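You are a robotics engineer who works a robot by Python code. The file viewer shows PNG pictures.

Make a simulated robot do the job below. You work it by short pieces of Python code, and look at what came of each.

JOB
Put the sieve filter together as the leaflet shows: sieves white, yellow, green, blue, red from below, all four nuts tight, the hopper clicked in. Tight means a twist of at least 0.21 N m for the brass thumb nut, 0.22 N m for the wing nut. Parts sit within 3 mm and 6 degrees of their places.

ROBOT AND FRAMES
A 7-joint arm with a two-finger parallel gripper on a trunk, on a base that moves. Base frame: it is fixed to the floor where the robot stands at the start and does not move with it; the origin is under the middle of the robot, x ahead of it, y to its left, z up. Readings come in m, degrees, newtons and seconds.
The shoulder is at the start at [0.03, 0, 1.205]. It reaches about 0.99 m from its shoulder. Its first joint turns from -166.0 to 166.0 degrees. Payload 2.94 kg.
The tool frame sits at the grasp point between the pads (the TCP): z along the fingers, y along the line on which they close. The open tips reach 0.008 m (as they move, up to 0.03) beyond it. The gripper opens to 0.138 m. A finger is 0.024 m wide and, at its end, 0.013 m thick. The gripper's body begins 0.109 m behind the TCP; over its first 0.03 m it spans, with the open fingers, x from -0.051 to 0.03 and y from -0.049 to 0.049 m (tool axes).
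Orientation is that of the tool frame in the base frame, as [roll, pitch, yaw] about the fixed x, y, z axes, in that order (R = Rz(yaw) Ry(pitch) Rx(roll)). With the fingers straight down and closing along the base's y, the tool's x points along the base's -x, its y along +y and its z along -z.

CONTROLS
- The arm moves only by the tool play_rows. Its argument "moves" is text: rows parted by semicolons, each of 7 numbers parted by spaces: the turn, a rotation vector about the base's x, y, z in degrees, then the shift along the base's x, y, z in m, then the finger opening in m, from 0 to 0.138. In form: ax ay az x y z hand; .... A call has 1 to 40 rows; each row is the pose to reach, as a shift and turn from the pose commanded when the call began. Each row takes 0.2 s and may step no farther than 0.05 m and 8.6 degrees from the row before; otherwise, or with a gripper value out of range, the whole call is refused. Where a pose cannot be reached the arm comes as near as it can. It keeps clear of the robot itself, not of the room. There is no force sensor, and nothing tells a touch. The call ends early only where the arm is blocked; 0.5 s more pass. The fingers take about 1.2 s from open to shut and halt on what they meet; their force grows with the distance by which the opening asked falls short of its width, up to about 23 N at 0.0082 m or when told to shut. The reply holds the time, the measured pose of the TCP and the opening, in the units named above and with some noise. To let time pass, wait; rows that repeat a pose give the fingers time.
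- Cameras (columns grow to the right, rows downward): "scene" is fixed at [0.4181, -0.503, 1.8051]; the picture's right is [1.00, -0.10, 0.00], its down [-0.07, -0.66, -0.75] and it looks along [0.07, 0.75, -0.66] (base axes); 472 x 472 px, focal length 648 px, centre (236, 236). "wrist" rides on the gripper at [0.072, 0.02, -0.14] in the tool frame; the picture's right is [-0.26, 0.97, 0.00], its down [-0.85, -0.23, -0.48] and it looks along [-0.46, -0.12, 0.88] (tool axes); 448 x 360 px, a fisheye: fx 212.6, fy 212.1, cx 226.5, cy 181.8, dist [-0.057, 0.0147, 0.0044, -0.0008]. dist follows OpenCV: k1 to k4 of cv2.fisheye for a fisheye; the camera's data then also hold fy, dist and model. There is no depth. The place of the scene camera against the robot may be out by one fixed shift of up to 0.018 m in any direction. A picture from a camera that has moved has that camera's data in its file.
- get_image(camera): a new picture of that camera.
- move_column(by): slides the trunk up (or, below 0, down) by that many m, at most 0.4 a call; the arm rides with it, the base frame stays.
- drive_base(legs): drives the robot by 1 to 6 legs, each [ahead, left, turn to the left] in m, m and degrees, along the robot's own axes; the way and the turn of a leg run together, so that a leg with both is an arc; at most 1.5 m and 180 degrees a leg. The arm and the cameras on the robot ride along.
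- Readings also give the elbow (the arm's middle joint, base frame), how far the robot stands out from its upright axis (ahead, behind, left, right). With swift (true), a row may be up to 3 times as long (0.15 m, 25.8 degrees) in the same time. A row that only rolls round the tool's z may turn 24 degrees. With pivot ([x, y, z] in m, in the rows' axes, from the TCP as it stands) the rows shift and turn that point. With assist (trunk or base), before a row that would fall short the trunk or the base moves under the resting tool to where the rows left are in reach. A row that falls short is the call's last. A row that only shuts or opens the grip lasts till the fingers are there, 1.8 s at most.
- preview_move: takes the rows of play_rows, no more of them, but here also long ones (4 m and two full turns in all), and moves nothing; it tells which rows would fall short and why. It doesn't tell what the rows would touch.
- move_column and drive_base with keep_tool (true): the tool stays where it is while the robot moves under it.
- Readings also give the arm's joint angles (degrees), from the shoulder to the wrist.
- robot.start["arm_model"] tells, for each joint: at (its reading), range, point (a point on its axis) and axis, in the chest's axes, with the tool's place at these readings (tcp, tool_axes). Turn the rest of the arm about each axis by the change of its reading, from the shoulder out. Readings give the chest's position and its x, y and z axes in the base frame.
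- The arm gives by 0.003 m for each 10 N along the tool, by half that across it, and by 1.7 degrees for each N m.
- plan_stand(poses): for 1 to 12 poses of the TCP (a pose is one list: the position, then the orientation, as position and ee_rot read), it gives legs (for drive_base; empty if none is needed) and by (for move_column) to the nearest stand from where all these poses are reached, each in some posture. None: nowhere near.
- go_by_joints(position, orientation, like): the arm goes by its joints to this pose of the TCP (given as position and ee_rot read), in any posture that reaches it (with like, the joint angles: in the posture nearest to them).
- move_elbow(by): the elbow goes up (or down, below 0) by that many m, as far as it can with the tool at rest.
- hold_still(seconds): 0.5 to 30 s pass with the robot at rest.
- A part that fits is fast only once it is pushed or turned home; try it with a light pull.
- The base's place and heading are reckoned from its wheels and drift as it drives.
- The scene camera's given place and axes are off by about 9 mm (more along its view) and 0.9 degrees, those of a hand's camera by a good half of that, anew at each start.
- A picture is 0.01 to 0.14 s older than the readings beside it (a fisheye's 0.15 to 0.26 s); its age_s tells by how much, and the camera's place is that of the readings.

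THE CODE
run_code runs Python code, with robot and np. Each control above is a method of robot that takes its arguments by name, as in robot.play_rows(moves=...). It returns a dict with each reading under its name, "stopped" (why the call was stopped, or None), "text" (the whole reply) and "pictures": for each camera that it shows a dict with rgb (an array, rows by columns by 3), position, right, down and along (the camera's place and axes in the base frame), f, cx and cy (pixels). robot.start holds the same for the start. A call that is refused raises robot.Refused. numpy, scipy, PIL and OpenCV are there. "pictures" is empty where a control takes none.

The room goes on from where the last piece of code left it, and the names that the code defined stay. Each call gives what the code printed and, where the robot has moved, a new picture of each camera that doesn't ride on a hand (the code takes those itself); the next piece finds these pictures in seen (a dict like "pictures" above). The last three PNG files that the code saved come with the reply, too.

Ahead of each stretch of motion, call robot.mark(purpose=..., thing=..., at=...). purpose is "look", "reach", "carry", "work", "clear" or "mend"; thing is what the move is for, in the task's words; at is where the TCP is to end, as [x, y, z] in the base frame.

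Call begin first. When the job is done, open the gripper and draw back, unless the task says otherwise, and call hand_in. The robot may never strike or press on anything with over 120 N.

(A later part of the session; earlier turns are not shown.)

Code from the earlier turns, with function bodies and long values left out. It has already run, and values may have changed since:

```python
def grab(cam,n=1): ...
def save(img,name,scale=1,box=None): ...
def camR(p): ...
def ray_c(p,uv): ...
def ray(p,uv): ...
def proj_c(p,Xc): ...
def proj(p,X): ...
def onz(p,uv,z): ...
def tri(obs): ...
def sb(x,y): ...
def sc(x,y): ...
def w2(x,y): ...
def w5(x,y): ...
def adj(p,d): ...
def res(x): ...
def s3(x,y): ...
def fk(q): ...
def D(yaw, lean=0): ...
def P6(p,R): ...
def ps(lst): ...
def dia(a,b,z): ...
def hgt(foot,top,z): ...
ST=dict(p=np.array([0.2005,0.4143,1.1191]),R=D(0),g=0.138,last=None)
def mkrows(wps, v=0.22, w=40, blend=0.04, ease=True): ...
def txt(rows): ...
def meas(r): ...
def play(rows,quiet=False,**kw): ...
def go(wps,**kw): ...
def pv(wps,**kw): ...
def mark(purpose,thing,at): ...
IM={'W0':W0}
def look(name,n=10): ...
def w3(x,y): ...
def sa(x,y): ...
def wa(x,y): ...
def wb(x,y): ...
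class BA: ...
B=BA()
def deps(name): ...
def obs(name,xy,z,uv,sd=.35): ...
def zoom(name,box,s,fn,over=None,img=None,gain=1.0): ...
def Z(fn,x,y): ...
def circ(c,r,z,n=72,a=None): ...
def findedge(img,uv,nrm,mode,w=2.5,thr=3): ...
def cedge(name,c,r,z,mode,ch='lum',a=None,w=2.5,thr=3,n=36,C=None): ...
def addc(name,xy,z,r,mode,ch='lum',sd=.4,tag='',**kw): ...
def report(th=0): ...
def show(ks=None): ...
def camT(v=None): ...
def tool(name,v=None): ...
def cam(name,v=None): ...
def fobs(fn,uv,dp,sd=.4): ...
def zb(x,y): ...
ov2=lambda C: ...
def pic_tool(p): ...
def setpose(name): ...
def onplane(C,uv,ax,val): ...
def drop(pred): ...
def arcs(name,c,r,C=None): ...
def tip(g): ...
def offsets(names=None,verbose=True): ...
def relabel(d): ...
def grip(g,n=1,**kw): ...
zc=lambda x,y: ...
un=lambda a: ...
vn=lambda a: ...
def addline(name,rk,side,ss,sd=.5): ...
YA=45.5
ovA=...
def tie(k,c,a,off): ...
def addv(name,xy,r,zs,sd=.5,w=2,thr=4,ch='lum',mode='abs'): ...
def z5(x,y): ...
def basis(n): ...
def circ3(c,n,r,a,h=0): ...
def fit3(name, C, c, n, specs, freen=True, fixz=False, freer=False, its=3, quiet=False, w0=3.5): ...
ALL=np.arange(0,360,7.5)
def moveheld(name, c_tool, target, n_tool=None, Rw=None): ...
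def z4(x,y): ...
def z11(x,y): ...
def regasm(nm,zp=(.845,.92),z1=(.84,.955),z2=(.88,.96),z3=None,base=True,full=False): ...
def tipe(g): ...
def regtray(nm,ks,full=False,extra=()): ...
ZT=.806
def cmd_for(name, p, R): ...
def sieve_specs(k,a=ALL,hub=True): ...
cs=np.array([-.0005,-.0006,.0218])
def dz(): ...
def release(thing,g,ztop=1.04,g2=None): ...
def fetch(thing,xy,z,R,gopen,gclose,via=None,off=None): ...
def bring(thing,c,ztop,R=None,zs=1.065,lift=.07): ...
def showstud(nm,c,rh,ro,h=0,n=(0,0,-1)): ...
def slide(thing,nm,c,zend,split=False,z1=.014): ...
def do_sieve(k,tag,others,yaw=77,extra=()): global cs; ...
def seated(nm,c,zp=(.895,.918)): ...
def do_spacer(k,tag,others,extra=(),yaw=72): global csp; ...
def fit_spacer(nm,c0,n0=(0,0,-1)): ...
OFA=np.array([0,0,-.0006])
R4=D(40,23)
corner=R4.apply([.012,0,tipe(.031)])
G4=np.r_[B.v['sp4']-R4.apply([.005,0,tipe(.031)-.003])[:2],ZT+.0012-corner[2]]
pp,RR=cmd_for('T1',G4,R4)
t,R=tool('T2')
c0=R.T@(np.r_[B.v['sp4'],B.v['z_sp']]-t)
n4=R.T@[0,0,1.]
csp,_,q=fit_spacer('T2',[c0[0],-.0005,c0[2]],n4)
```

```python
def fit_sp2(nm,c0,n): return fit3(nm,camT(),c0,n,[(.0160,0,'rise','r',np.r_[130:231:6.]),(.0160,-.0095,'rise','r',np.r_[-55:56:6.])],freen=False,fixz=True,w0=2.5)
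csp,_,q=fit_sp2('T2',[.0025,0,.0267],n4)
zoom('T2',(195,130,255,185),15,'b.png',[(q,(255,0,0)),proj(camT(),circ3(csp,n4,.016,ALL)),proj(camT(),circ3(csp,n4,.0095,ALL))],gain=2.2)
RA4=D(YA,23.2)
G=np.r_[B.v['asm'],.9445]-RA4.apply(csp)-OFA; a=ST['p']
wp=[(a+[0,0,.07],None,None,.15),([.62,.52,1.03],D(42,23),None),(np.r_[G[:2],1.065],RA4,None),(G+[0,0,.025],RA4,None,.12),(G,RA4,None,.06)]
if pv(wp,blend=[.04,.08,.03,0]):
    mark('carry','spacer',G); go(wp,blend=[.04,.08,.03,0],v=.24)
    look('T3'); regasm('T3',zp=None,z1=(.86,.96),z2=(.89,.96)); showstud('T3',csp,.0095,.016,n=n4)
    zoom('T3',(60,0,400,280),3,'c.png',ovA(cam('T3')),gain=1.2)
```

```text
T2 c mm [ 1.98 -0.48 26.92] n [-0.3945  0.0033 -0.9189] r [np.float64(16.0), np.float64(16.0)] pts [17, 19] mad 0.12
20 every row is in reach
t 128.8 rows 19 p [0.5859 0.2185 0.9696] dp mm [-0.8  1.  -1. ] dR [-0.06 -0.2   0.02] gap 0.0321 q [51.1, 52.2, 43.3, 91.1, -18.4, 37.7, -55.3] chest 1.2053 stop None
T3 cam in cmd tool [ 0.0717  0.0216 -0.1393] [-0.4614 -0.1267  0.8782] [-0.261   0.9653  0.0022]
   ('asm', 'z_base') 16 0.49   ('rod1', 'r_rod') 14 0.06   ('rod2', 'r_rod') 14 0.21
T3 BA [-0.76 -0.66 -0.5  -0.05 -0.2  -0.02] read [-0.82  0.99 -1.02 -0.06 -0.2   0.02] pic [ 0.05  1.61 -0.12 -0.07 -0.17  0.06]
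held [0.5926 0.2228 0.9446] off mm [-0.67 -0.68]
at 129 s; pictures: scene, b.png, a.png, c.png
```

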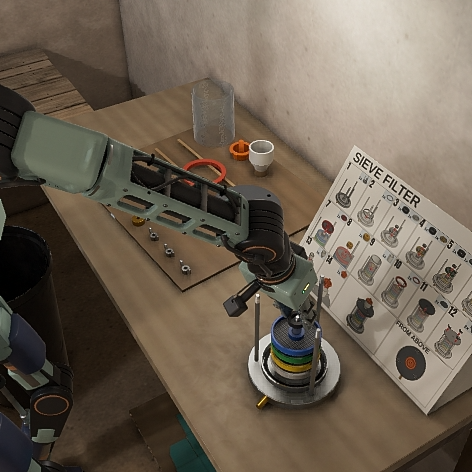

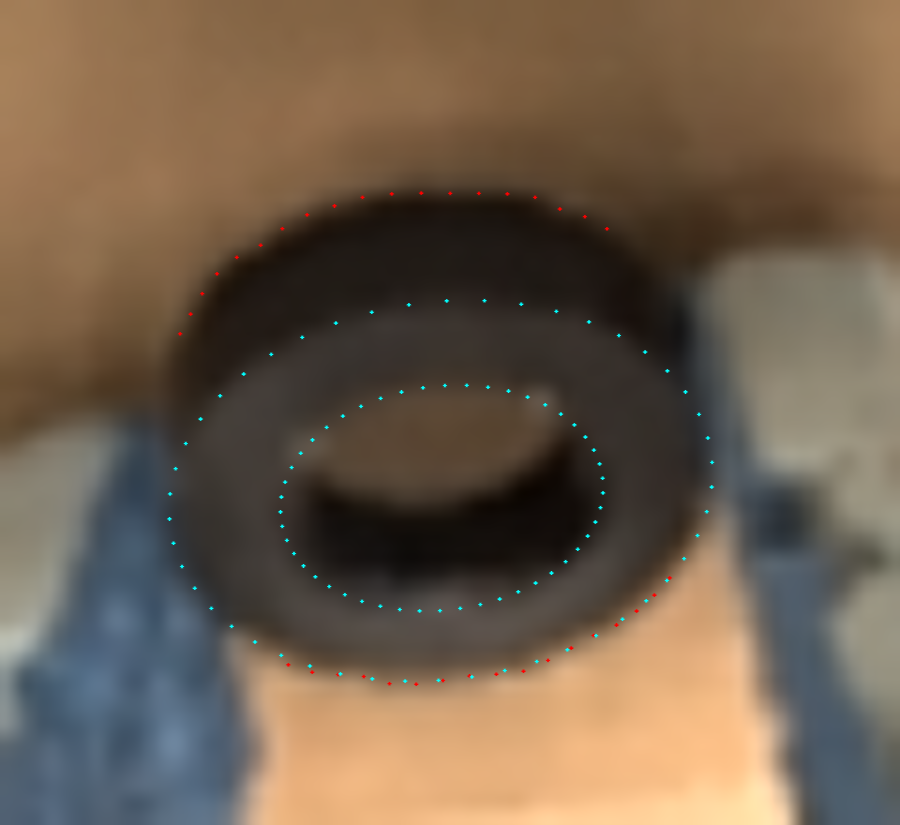

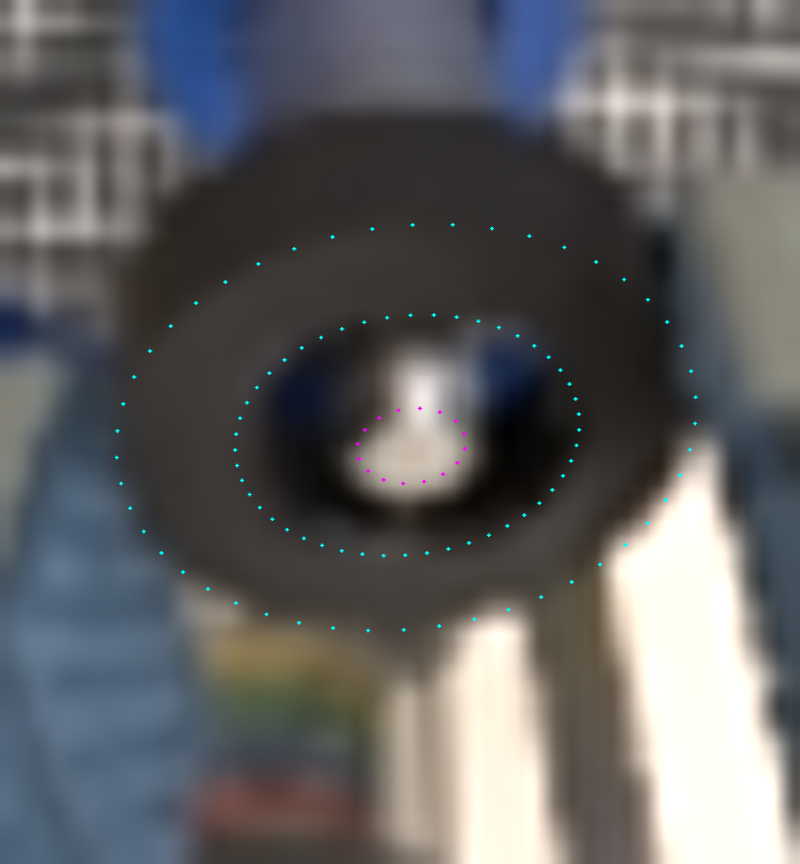

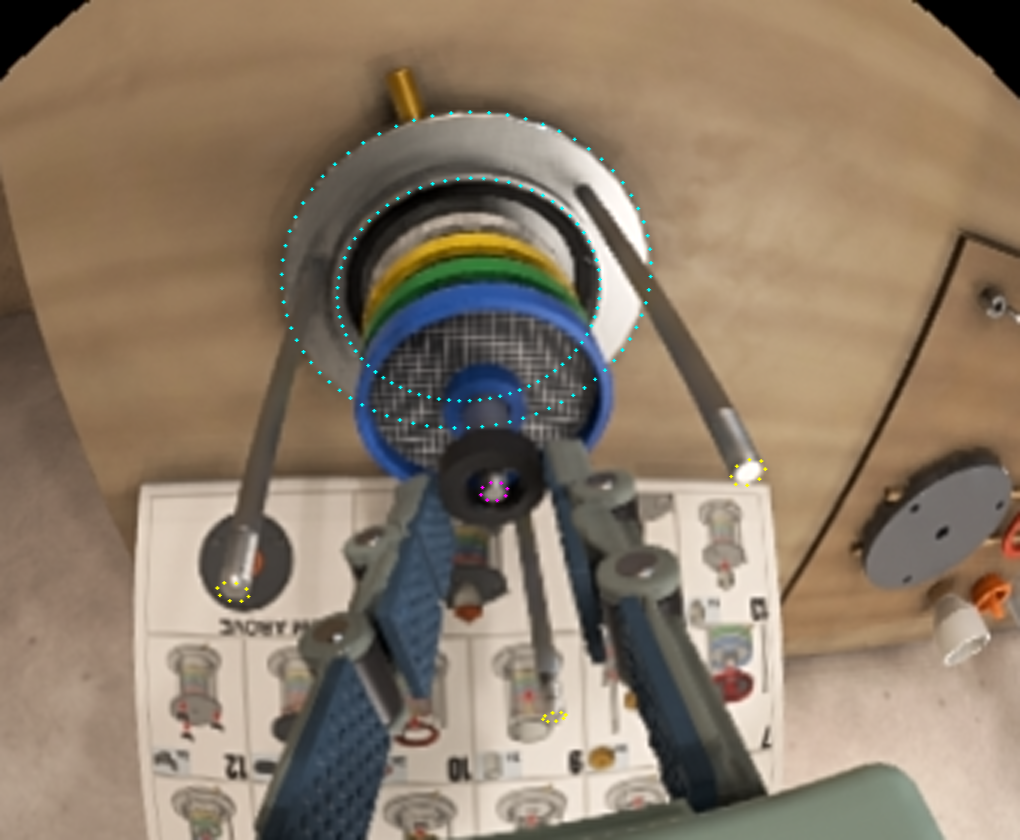

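```python
obs('T3','asm','z_post',Z('a',412,464),.4); obs('T3','rod1','z_rod',Z('c',748,470),.5)
slide('spacer','T3',csp,.9168); seated('T4',csp,zp=None)
if -2<dz()<4:
    release('spacer',.044,ztop=1.04)
    do_sieve('red','Rd',[],yaw=YA,extra=[('gasket','z_ga','r_ga','fall','red')])
```

```text
t 130.0 rows 5 p [0.587  0.2186 0.9436] dp mm [-0.4  0.4  0.8] dR [ 0.02 -0.41  0.08] gap 0.0321 q [50.1, 54.8, 41.8, 91.2, -19.4, 35.0, -55.6] chest 1.2054 stop None
T4 cam in cmd tool [ 0.073   0.0213 -0.1404] [-0.4634 -0.1275  0.877 ] [-0.2611  0.9653  0.0025]
   ('asm', 'z_base') 14 0.39   ('rod1', 'r_rod') 16 0.12   ('rod2', 'r_rod') 16 0.16
T4 BA [-0.47 -0.44  0.91  0.05 -0.38  0.02] read [-0.39  0.41  0.79  0.02 -0.41  0.08] pic [-0.67  0.29  0.69 -0.   -0.3   0.03]
top [0.5936 0.2237 0.9182]
t 131.8 rows 5 p [0.5872 0.2185 1.0405] dp mm [-0.2  0.3  0.5] dR [0.05 0.34 0.02] gap 0.0442 q [52.5, 46.1, 46.2, 89.1, -14.9, 45.5, -55.2] chest 1.2053 stop None
20 every row is in reach
t 135.9 rows 19 p [0.3259 0.8042 0.8367] dp mm [-1.2  1.6 -1. ] dR [-0.21  0.07  0.  ] gap 0.1008 q [-38.4, 61.0, 24.7, 85.2, -33.6, 41.5, 32.1] chest 1.2058 stop None
t 137.1 rows 1 p [0.3256 0.8037 0.8369] dp mm [-1.5  1.1 -0.8] dR [-0.21  0.07  0.  ] gap 0.0871 q [-38.3, 60.9, 24.7, 85.4, -33.6, 41.4, 32.1] chest 1.2058 stop None
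Rd1 cam in cmd tool [ 0.0719  0.0226 -0.1401] [-0.458  -0.1251  0.8801] [-0.2614  0.9652  0.0011]
   ('gasket', 'z_ga') 9 0.26
Rd1 BA [-1.65  1.95 -0.32 -0.15  0.07  0.12] read [-1.52  1.1  -0.8  -0.21  0.07  0.  ] pic [-1.5   1.83 -0.07 -0.1   0.09  0.09]
expected [-0.0003 -0.0021  0.0211]
Rd1 c mm [ 0.13 -0.47 21.09] n [ 0.  0. -1.] r [np.float64(44.46), np.float64(39.69), np.float64(14.13), np.float64(8.27)] pts [48, 44, 23, 24] mad 0.17
Rd1 c mm [-0.35 -0.6  22.38] n [ 0.0201  0.0059 -0.9998] r [np.float64(44.5), np.float64(39.9), np.float64(14.0), np.float64(8.5)] pts [48, 44, 23, 24] mad 0.15
24 every row is in reach
t 142.2 rows 23 p [0.5918 0.2236 0.9648] dp mm [-1.2 -0.3  0.6] dR [-0.21  0.07  0.  ] gap 0.0871 q [28.1, 52.6, 27.3, 76.1, -25.9, 57.4, -41.4] chest 1.2055 stop None
Rd2 cam in cmd tool [ 0.0726  0.0219 -0.1401] [-0.4578 -0.1255  0.8801] [-0.2638  0.9646  0.0004]
   ('asm', 'z_base') 18 0.26   ('rod1', 'r_rod') 16 0.11   ('rod2', 'r_rod') 14 0.06
Rd2 BA [-1.34  0.04  0.23 -0.16  0.07 -0.03] read [-1.18 -0.26  0.61 -0.21  0.07  0.  ] pic [-1.43  0.79 -0.07 -0.07  0.11 -0.05]
Rd2 c mm [ 0.09 -0.44 21.09] n [ 0.  0. -1.] r [np.float64(44.29), np.float64(39.76), np.float64(14.08), np.float64(8.16)] pts [42, 42, 21, 24] mad 0.16
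held [0.5918 0.2234 0.9433] off mm [-1.37 -0.02]
at 142 s; pictures: scene, a.png
```

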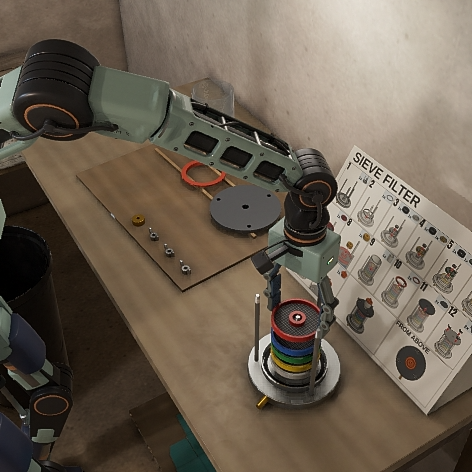

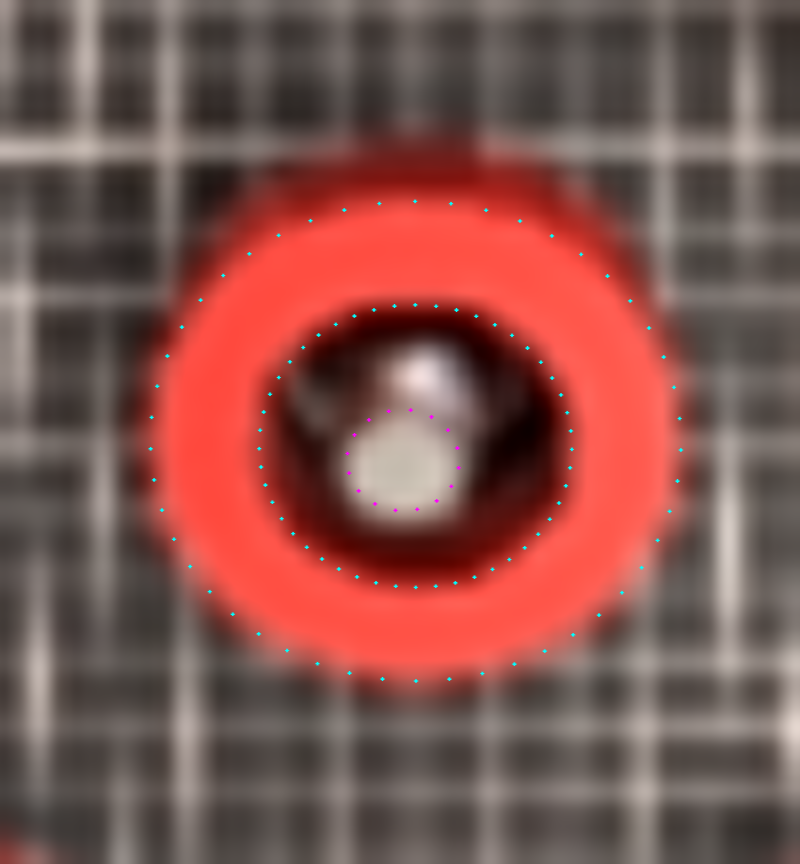

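```python
slide('red sieve','Rd2',cs,.9275); seated('Rd3',cs,zp=None)
if -1.5<dz()<4:
    release('red sieve',.100,ztop=1.04)
    look('Rd4'); regasm('Rd4',zp=None,z1=(.88,.96),z2=(.90,.96))
    B.var('z_red',.929); B.var('r_ri',.0398)
    for it in range(2):
        addc('Rd4','asm','z_red','r_ro','fall','red',sd=.5,n=36); addc('Rd4','asm','z_red','r_ri','rise','red',sd=.5,n=36); B.solve(['z_red','n_Rd4'])
    show(['z_red']); C=cam('Rd4')
    zoom('Rd4',(150,60,310,230),6,'a.png',[proj(C,circ(B.v['asm'],.014,B.v['z_red']+.002)),(proj(C,circ(B.v['asm'],.003,.945,12)),(255,0,255))],gain=1.2)
    IM['S1']=grab('scene',6); IM['S1']['stand']=1; zoom('S1',(240,265,350,420),7,'b.png',gain=1.2)
```

```text
t 143.3 rows 4 p [0.5938 0.2233 0.9487] dp mm [-0.6 -0.6  0.3] dR [-0.21  0.21  0.  ] gap 0.0871 q [27.6, 54.3, 26.7, 75.5, -26.3, 56.4, -41.2] chest 1.2055 stop None
Rd3 cam in cmd tool [ 0.0722  0.0222 -0.1412] [-0.4557 -0.1231  0.8816] [-0.2618  0.9651 -0.0006]
   ('asm', 'z_base') 18 0.47   ('rod1', 'r_rod') 16 0.06   ('rod2', 'r_rod') 16 0.07
Rd3 BA [-0.55 -0.13  0.61 -0.24  0.19  0.03] read [-0.55 -0.59  0.34 -0.21  0.21  0.  ] pic [-1.91  1.31  0.84 -0.11  0.29  0.07]
top [0.594  0.2232 0.9279]
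t 145.0 rows 5 p [0.595  0.2259 1.0406] dp mm [0.6 2.  0.6] dR [-0.14  0.14  0.  ] gap 0.1005 q [28.2, 47.2, 28.7, 72.5, -22.9, 66.0, -43.3] chest 1.2055 stop None
Rd4 cam in cmd tool [ 0.0695  0.0212 -0.1414] [-0.4543 -0.1256  0.882 ] [-0.2626  0.9649  0.0021]
   ('asm', 'z_base') 18 0.28   ('rod1', 'r_rod') 16 0.11   ('rod2', 'r_rod') 12 0.08
Rd4 BA [ 0.66  1.63  0.72 -0.21  0.13 -0.01] read [ 0.65  2.01  0.6  -0.14  0.14  0.  ] pic [ 0.81  2.16  0.94 -0.27  0.25  0.02]
z_red [0.925] [0.7]
at 145 s; pictures: scene, a.png, b.png
```

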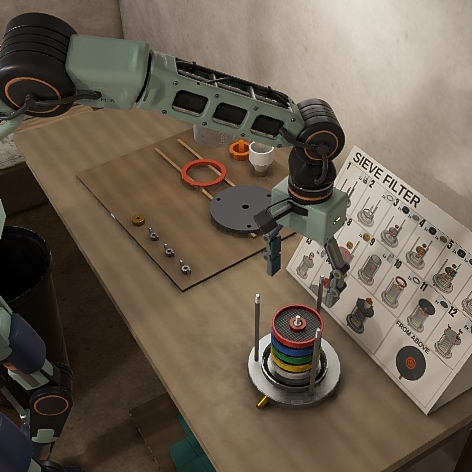

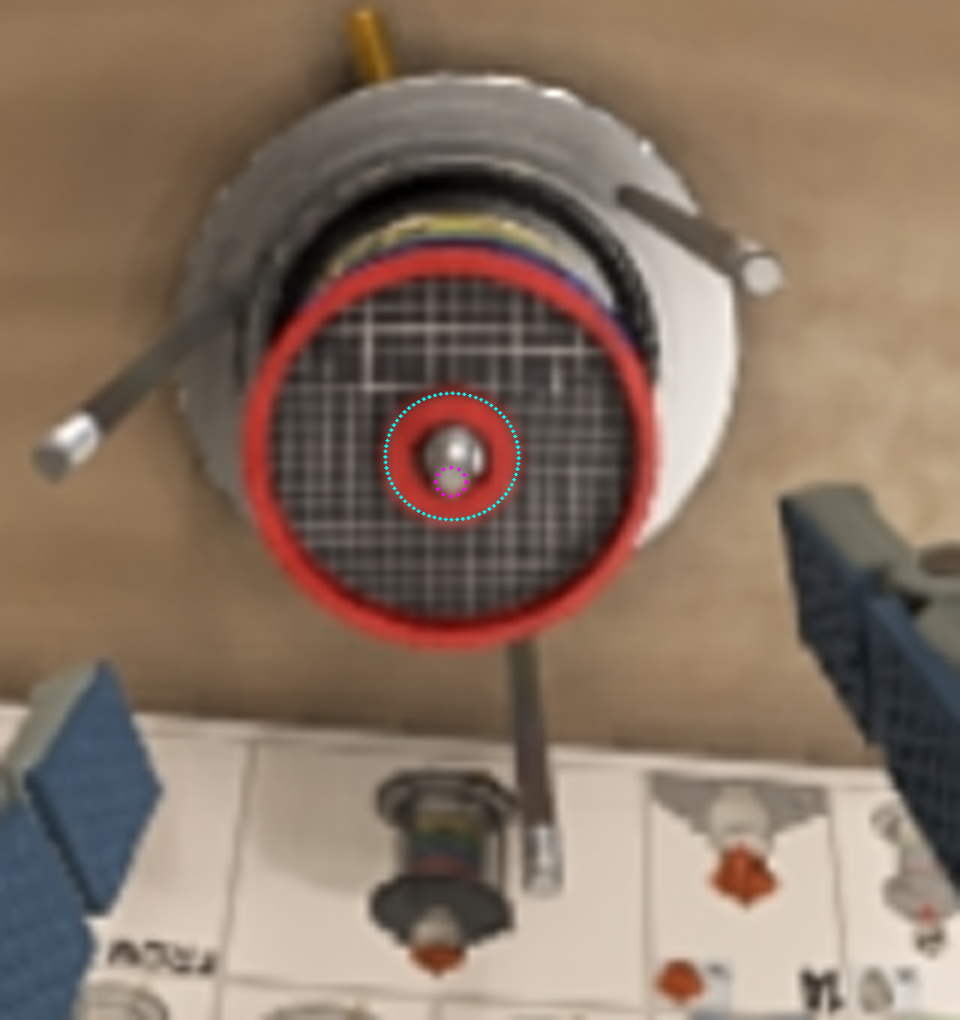

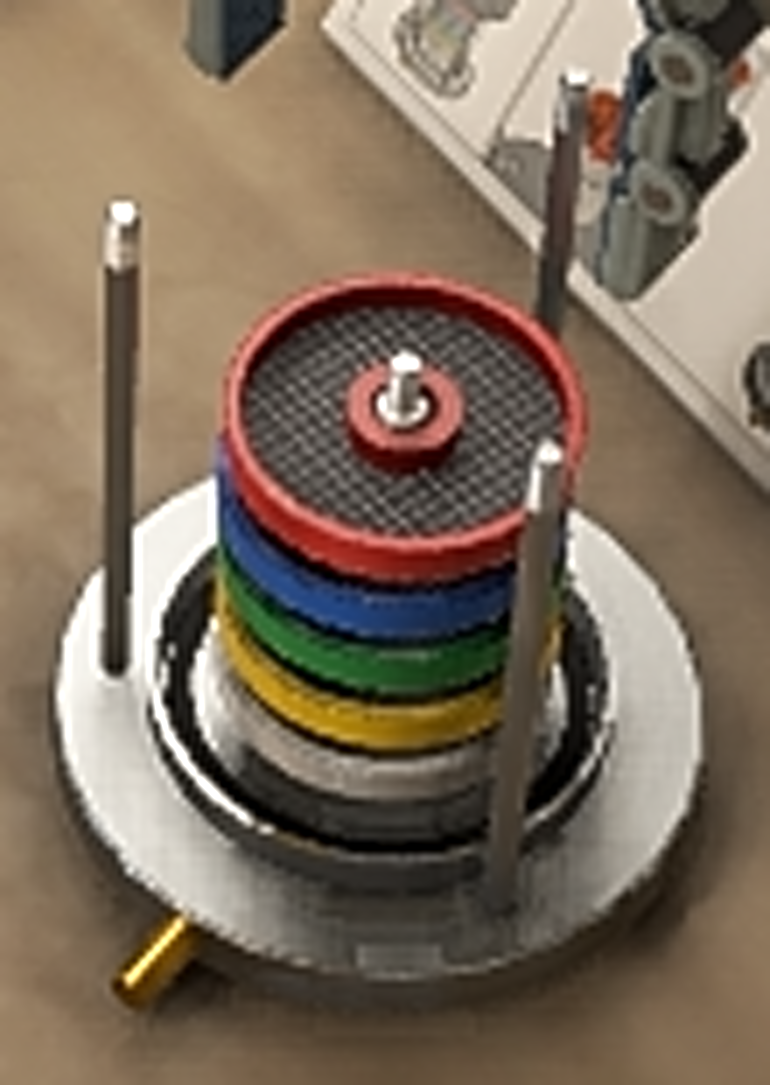

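```python
Rb=D(115); pre=np.r_[B.v['brass'],.872]; a=ST['p']
wp=[([.52,.34,1.04],D(63),.083),([.35,.60,.97],D(105),.05),(pre+[0,0,.04],Rb,.044,.2),(pre,Rb,.044,.12)]
if pv(wp,blend=[.08,.06,.02]):
    mark('reach','brass thumb nut',pre); go(wp,blend=[.08,.06,.02],v=.24)
    look('N1'); setpose('N1'); deps('N1'); C=cam('N1'); v=B.v
    zoom('N1',(0,0,448,300),3,'a.png',[proj(C,circ(v[k],.004,v['z_wing'],12)) for k in('w1','w2','w3')]+[proj(C,circ(v['lidc'],v['r_lid'][0],v['z_lid']))],gain=1.2)
    zoom('N1',(195,115,260,180),14,'b.png',[proj(C,circ(v['brass'],.0145,v['z_brass'],36)),(proj(C,circ(v['brass'],.0145,ZT,36)),(255,0,0)),proj(C,circ(v['brass'],.004,v['z_brass'],12))],gain=1.3)
```

```text
16 every row is in reach
t 148.6 rows 15 p [0.309  0.6671 0.8707] dp mm [ 0.9  0.7 -1.3] dR [-0.04  0.09 -0.  ] gap 0.0437 q [-18.3, 48.6, 34.4, 113.5, -49.6, 33.8, -27.9] chest 1.2055 stop None
N1 cam in cmd tool [ 0.0712  0.018  -0.1393] [-0.4595 -0.1239  0.8795] [-0.2612  0.9653 -0.0006]
at 149 s; pictures: scene, a.png, b.png
```

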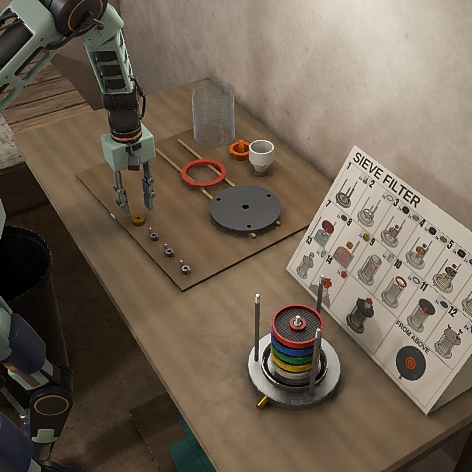

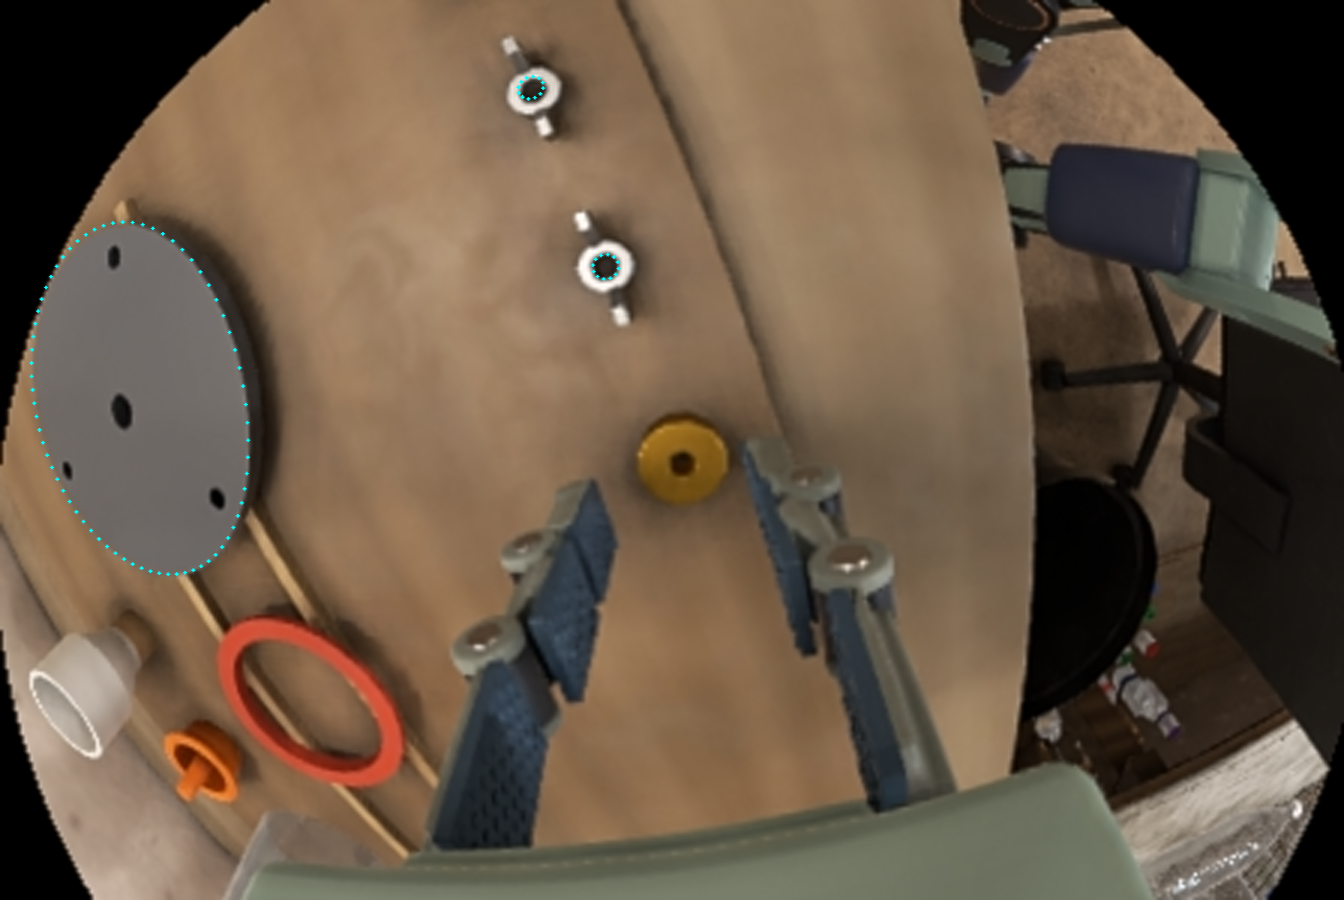

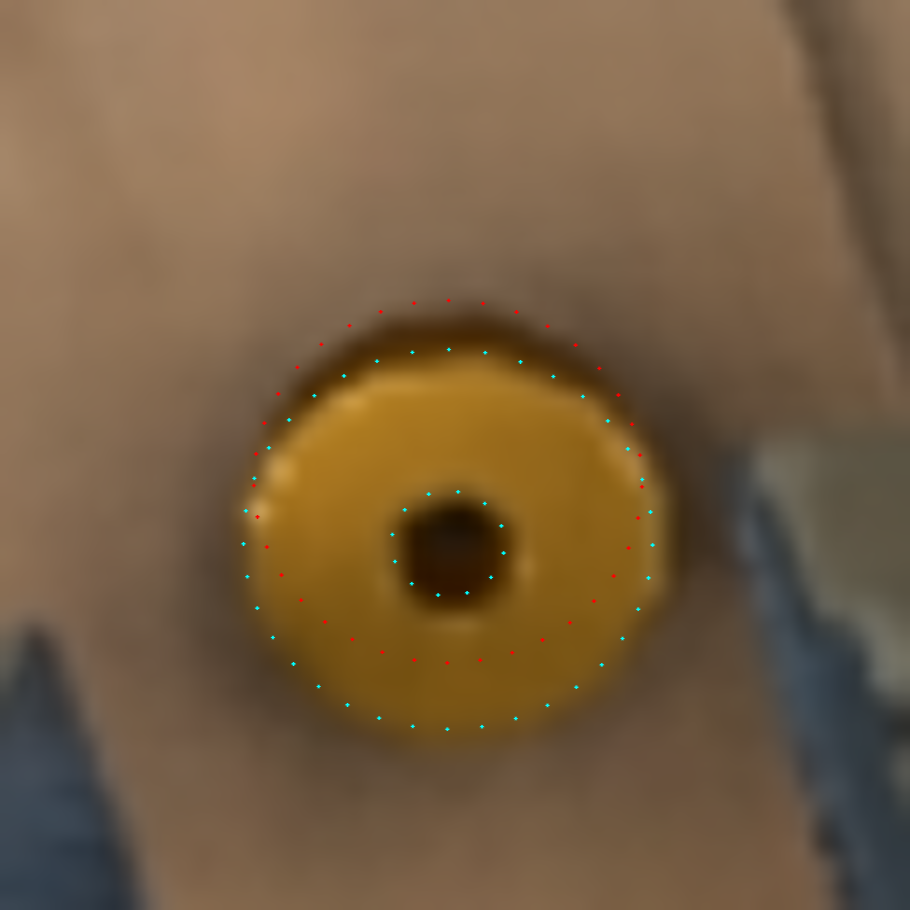

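```python
drop(lambda t:'r_br' in t[1]); B.var('r_bh',.0042); B.var('r_wh',.0042)
for it in range(2):
    for nm in('N1','J','K','P'): addc(nm,'brass','z_brass','r_bh','rise','r',sd=.5,n=12,w=2)
    for nm,ks in(('N1',['w1','w2']),('J',['w1','w2','w3']),('B',['w3'])):
        for k in ks: addc(nm,k,'z_wing','r_wh','rise','lum',sd=.5,n=12,w=2)
    addc('N1','hop','z_hop','r_hop','ridge','b',sd=.6,n=24,w=2); addc('N1','gasket','z_ga','r_ga','fall','red',sd=.8,n=24,w=2)
    far,near=arcs('N1',B.v['lidc'],.0835); addc('N1','lidc','z_lid','r_lid','rise','warm',sd=.6,a=far,w=2,thr=1.5)
    B.solve()
show(['he','brass','z_brass','r_bh','w1','w2','w3','z_wing','r_wh','asm','z_post','z_rod','z_lid','z_rail','z_ga','z_rim']); offsets(['N1'])
C=cam('N1'); v=B.v
zoom('N1',(0,55,110,205),9,'a.png',[proj(C,circ(v['lidc'],v['r_lid'][0],v['z_lid'])),(proj(C,circ(v['lidc'],v['r_lid'][0],v['z_lid']-.008)),(255,255,0))],gain=2.0)
zoom('N1',(155,5,225,115),10,'b.png',gain=1.0)
zoom('T3',(335,135,400,235),11,'c.png',gain=1.5)
```

```text
he [ 0.0012  0.0008 -0.0057 -0.0016  0.0024 -0.0062] [0.2 0.2 0.5 0.6 0.6 0.5]
brass [0.3079 0.6662] [0.3 0.3]
z_brass [0.8197] [0.8]
r_bh [0.0042] [0.1]
w1 [0.3428 0.6056] [0.3 0.3]
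w2 [0.3754 0.5492] [0.3 0.3]
w3 [0.4081 0.493 ] [0.3 0.3]
z_wing [0.8185] [0.6]
r_wh [0.0042] [0.1]
asm [0.5927 0.2233] [0.3 0.2]
z_post [0.9463] [0.7]
z_rod [0.9895] [0.6]
z_lid [0.8259] [0.6]
z_rail [0.817] [0.8]
z_ga [0.8254] [0.6]
z_rim [0.8175] [0.6]
N1 BA [ 1.42  0.88 -0.95 -0.1   0.    0.01] read [ 0.85  0.74 -1.3  -0.04  0.09 -0.  ] pic [ 1.28  1.95 -0.77 -0.06  0.04  0.1 ]
at 149 s; pictures: a.png, b.png, c.png
```

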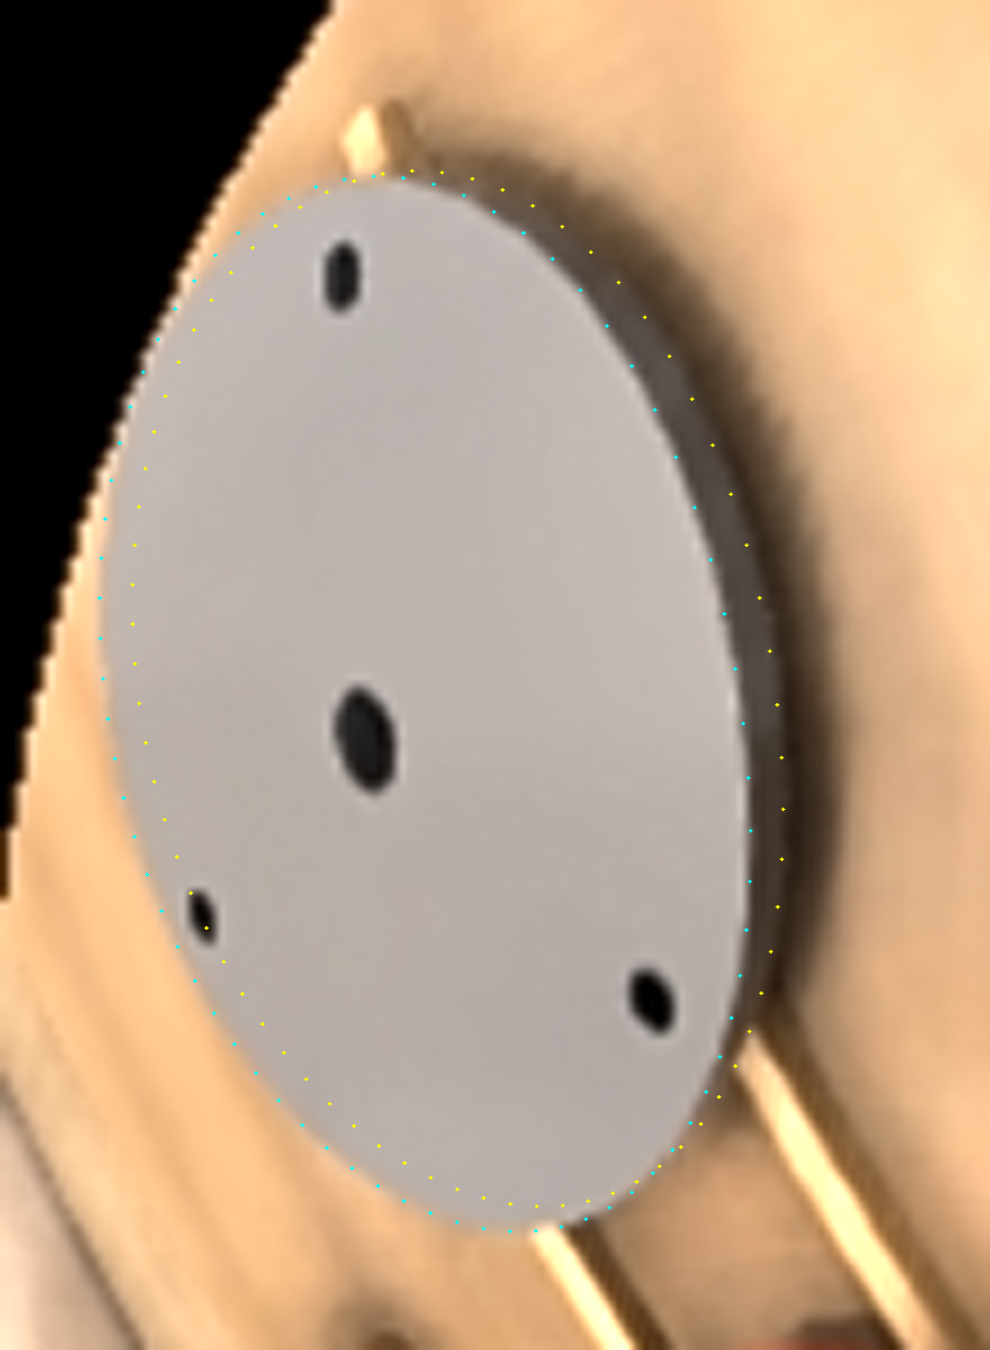

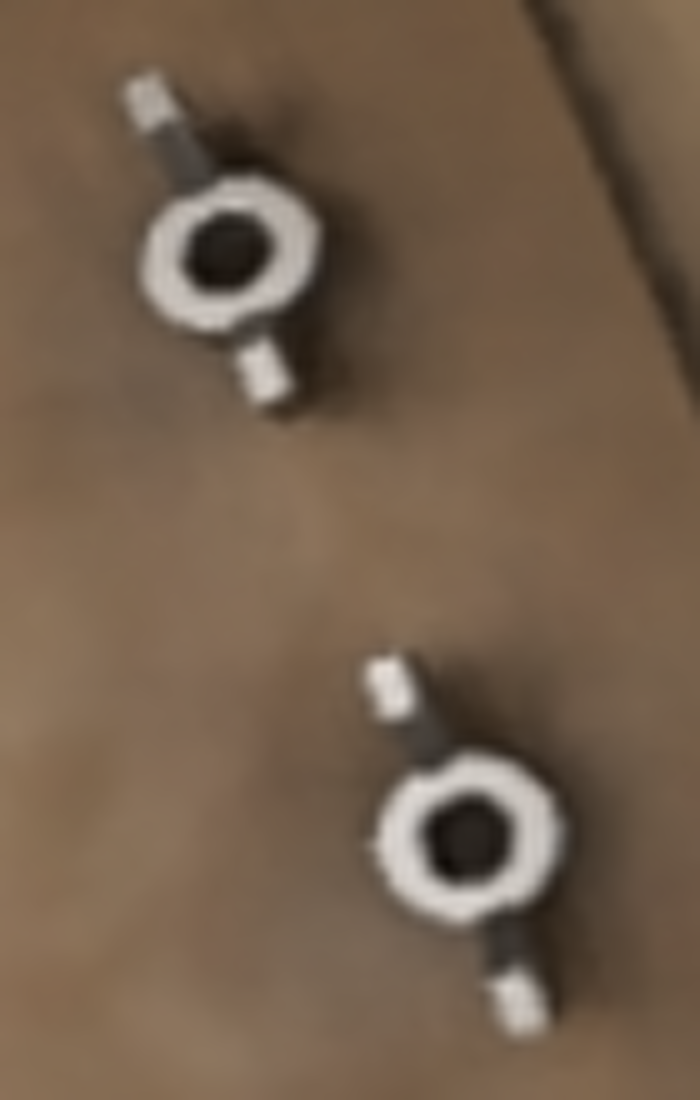

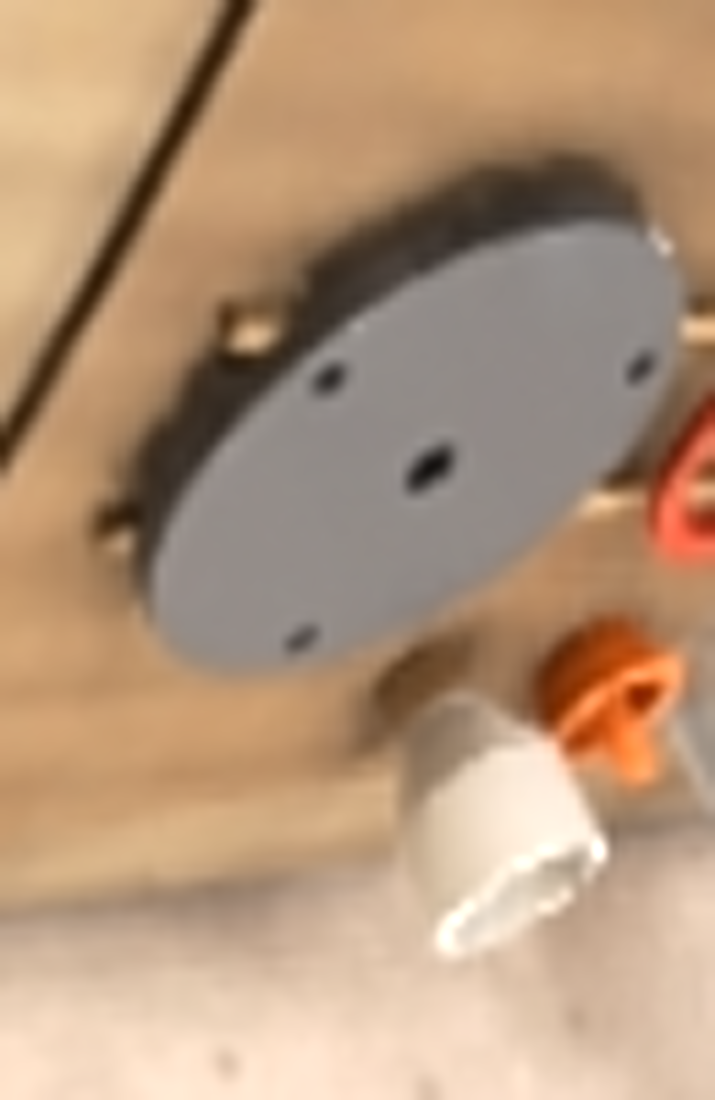

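```python
B.pr['f_tip']=(np.array([.008]),np.array([.003])); B.pr['f_g']=(np.array([.0689]),np.array([.001]))
def touch(nm,g,zk,sd=.0008):
    def f(v):
        t,R=tool(nm,v); return np.array([(t+R@np.array([.012,0,tip(g)]))[2]-v[zk][0]])/sd
    B.terms.append((f,deps(nm)+[zk]))
touch('D',.110,'z_rail'); touch('H',.110,'z_wall')
B.solve(); show(['he','f_tip','f_g','f_w','f_pin2','brass','z_brass','asm','z_post','z_rod','z_base','z_wall','z_lid','z_rail','z_ga','z_rim','z_red']); print([f(B.v) for f,d in B.terms[-2:]])
for nm,k in(('Y2','yellow'),('Gr2','green')): fit3(nm,camT(),[0,0,.021],[0,0,-1],sieve_specs(k),freen=False,fixz=True,freer=True,w0=3)
```

```text
he [ 0.0019  0.001  -0.0073 -0.0017  0.0024 -0.006 ] [0.4 0.2 0.5 0.6 0.6 0.5]
f_tip [0.0075] [1.]
f_g [0.0702] [0.4]
f_w [0.0115] [0.2]
f_pin2 [ 0.012   0.0844 -0.0686] [0.6 0.9 1. ]
brass [0.3075 0.6656] [0.3 0.4]
z_brass [0.8213] [0.8]
asm [0.592  0.2229] [0.4 0.2]
z_post [0.9478] [0.7]
z_rod [0.9911] [0.6]
z_base [0.8174] [0.7]
z_wall [0.8295] [0.6]
z_lid [0.8276] [0.6]
z_rail [0.8186] [0.6]
z_ga [0.8271] [0.6]
z_rim [0.8192] [0.5]
z_red [0.9301] [1.]
[array([0.0265]), array([1.1547])]
Y2 c mm [-0.29 -0.23 21.  ] n [ 0.  0. -1.] r [np.float64(44.42), np.float64(40.24), np.float64(14.2), np.float64(8.34)] pts [36, 48, 24, 24] mad 0.19
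Gr2 c mm [ 0.01 -0.14 21.  ] n [ 0.  0. -1.] r [np.float64(44.42), np.float64(39.97), np.float64(14.14), np.float64(8.28)] pts [43, 43, 24, 24] mad 0.15
at 149 s; pictures: none, as the robot has not moved
```

```python
ZT=.8094; tipe=tip
pp,RR=cmd_for('N1',np.r_[B.v['brass'],.842],Rb); mark('reach','brass thumb nut',pp); go([(pp+[0,0,.01],RR,.042,.1),(pp,RR,.042,.05)],blend=0); grip(.018)
look('N2'); setpose('N2'); deps('N2')
for it in range(2):
    for k in('w1','w2'): addc('N2',k,'z_wing','r_wh','rise','lum',sd=.5,n=12,w=2)
    addc('N2','gasket','z_ga','r_ga','fall','red',sd=.8,n=24,w=2); far,near=arcs('N2',B.v['lidc'],.0835); addc('N2','lidc','z_lid','r_lid','rise','warm',sd=.6,a=far,w=2,thr=1.5); B.solve(['n_N2'])
t,R=tool('N2'); c0=R.T@(np.r_[B.v['brass'],B.v['z_brass']]-t); print(t,c0)
def fit_brass(nm,c0): return fit3(nm,camT(),c0,[0,0,-1],[(.0042,0,'rise','r',ALL[::2]),(.0150,0,'fall','yel',np.r_[135:226:7.5])],freen=False,fixz=True,freer=True,w0=2.5)
cb,_,q=fit_brass('N2',[c0[0],0,c0[2]])
zoom('N2',(195,135,260,195),14,'b.png',[(q,(255,0,0)),proj(camT(),circ3(cb,[0,0,-1],.015,ALL)),(proj(camT(),circ3(cb,[0,0,-1],.015,ALL,-.012)),(255,255,0))],gain=1.4)
```

```text
t 149.6 rows 2 p [0.3056 0.6637 0.8432] dp mm [-0.9 -0.9  0.2] dR [-0.22  0.08  0.02] gap 0.0415 q [-20.7, 51.6, 31.0, 113.1, -52.4, 30.6, -25.4] chest 1.2055 stop None
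t 150.4 rows 1 p [0.3057 0.6637 0.8432] dp mm [-0.8 -0.9  0.2] dR [-0.22  0.08  0.02] gap 0.0299 q [-20.7, 51.6, 31.0, 113.1, -52.4, 30.7, -25.5] chest 1.2055 stop None
N2 cam in cmd tool [ 0.0713  0.0202 -0.1396] [-0.4571 -0.123   0.8809] [-0.2623  0.965  -0.0014]
[0.3072 0.6649 0.8428] [-0.0006 -0.0006  0.0215]
N2 c mm [-0.41 -0.05 21.51] n [ 0.  0. -1.] r [np.float64(4.14), np.float64(14.53)] pts [24, 13] mad 0.09
at 150 s; pictures: scene, b.png
```

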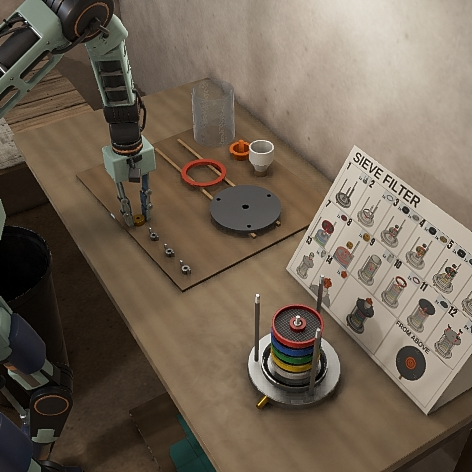

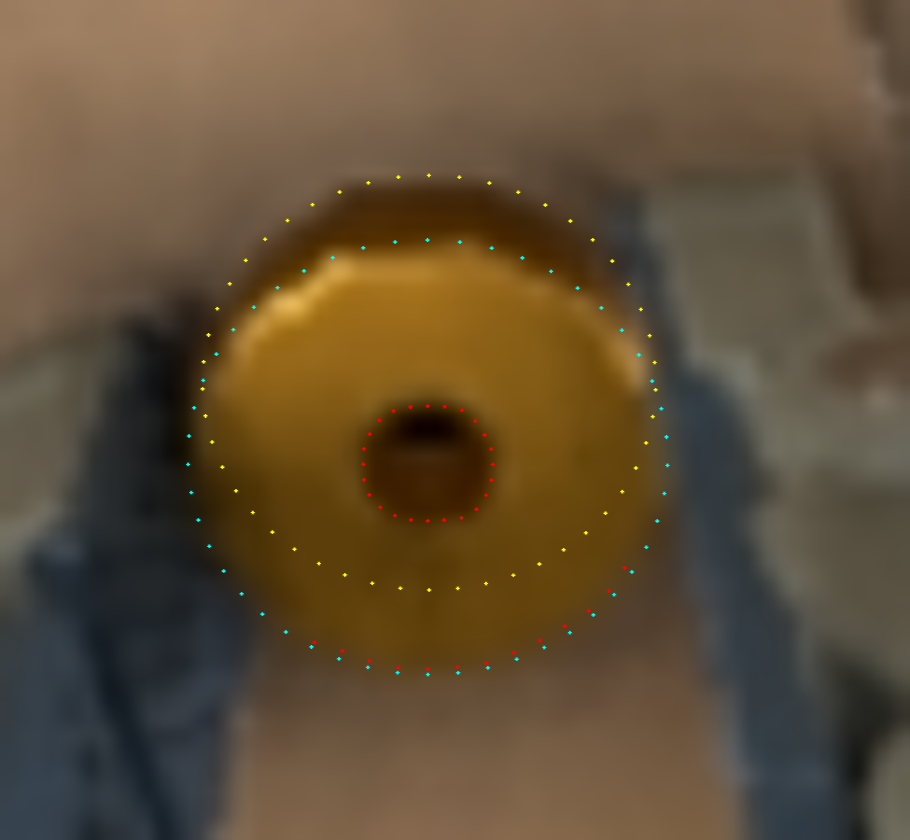

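```python
def pv_raw(rows,**kw):
    try: return robot.preview_move(moves=txt(rows),**kw)['text']
    except Exception as e: return 'REFUSED '+str(e)
def regv(nm,items,full=False):
    setpose(nm); deps(nm)
    for it in range(3):
        for f in items: f(it)
        B.solve(None if full and it==2 else ['n_'+nm])
    for f,d in B.terms:
        if hasattr(f,'key') and f.key[0]==nm: r=f(B.v)*f.sd; print('  ',f.key[1:3],len(r),'%.2f'%np.median(np.abs(r)),end='')
    print(); offsets([nm])
def regrot(nm,yaw,z1=(.88,.96),z2=(.90,.96),red=True,full=False):
    rods={45:'rod3',165:'rod1',285:'rod2'}; y0=int(round((yaw-45)/120)*120+45); rr=rods[(y0+120)%360]; rl=rods[(y0+240)%360]
    it_=[lambda it:addc(nm,'asm','z_base','r_base','rise','warm',sd=.7,a=yaw+np.arange(135,245,6),w=2.5,thr=3),lambda it:addv(nm,rr,'r_rod',np.linspace(*z1,8),w=4 if it==0 else 2),lambda it:addv(nm,rl,'r_rod',np.linspace(*z2,8),w=4 if it==0 else 2)]
    if red: it_+=[lambda it:addc(nm,'asm','z_red','r_ri','rise','red',sd=.6,a=yaw+np.r_[110:251:8.],w=2.5)]
    regv(nm,it_,full)
Y0=165.5; Rn=D(Y0); G=np.r_[B.v['asm'],.9635]-Rn.apply(cb); a=ST['p']
wp=[(a+[0,0,.07],None,None,.15),([.41,.51,1.04],D(133),None),(np.r_[G[:2],1.065],Rn,None),(G+[0,0,.025],Rn,None,.12),(G,Rn,None,.06)]
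if pv(wp,blend=[.04,.08,.03,0]):
    mark('carry','brass thumb nut',G); r=go(wp,blend=[.04,.08,.03,0],v=.24); print(r['text'])
    look('N3'); regrot('N3',Y0,full=True); show(['he','asm','z_post','z_red']); cb,_,q=fit_brass('N3',cb); showstud('N3',cb,.0042,.015)
    zoom('N3',(60,0,400,280),3,'c.png',ovA(cam('N3')),gain=1.2)
```

```text
20 every row is in reach
t 154.6 rows 19 p [0.5933 0.2229 0.9847] dp mm [ 1.   0.1 -0.3] dR [ 0.05 -0.22 -0.2 ] gap 0.0299 q [41.6, 60.5, 54.3, 75.6, -49.6, 68.2, -148.8] chest 1.2058 stop None
t: 154.6
position: [0.5933, 0.2229, 0.9847]
ee_rot: [-179.9, -0.2, -14.7]
finger_gap: 0.0299
joint angles: [41.6, 60.5, 54.3, 75.6, -49.6, 68.2, -148.8]
elbow: [0.266, 0.152, 1.3652]
joints allow a turn about the tool's z of: [360.0, -30.0]
trunk travel left (down, up): [-0.425, 0.029]
robot x, y, heading: [-0.0284, 0.3496, -0.0]
stands out: [0.707, 0.283, 0.287, 0.283]
chest position: [-0.0253, 0.3459, 1.2058]
chest axes: [[1.0, 0.0026, -0.0002], [-0.0026, 1.0, 0.0001], [0.0002, -0.0001, 1.0]]
N3 cam in cmd tool [ 0.0724  0.0185 -0.139 ] [-0.4579 -0.1254  0.8801] [-0.263   0.9648  0.0007]
   ('asm', 'z_base') 13 0.25   ('rod2', 'r_rod') 14 0.11   ('rod3', 'r_rod') 16 0.15   ('asm', 'z_red') 18 0.32
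N3 BA [ 0.63  0.7  -0.43  0.01 -0.16 -0.16] read [ 0.95  0.1  -0.31  0.05 -0.22 -0.2 ] pic [ 0.65  1.71 -1.18 -0.04 -0.12 -0.  ]
he [ 0.0021  0.0011 -0.0074 -0.0016  0.0023 -0.0061] [0.3 0.2 0.5 0.6 0.6 0.5]
asm [0.5918 0.2228] [0.2 0.2]
z_post [0.9478] [0.7]
z_red [0.9287] [0.8]
N3 c mm [-1.03 -0.19 21.51] n [ 0.  0. -1.] r [np.float64(3.98), np.float64(14.27)] pts [17, 13] mad 0.13
held [0.5921 0.2239 0.9631] off mm [0.26 1.11]
at 155 s; pictures: scene, a.png, c.png
```

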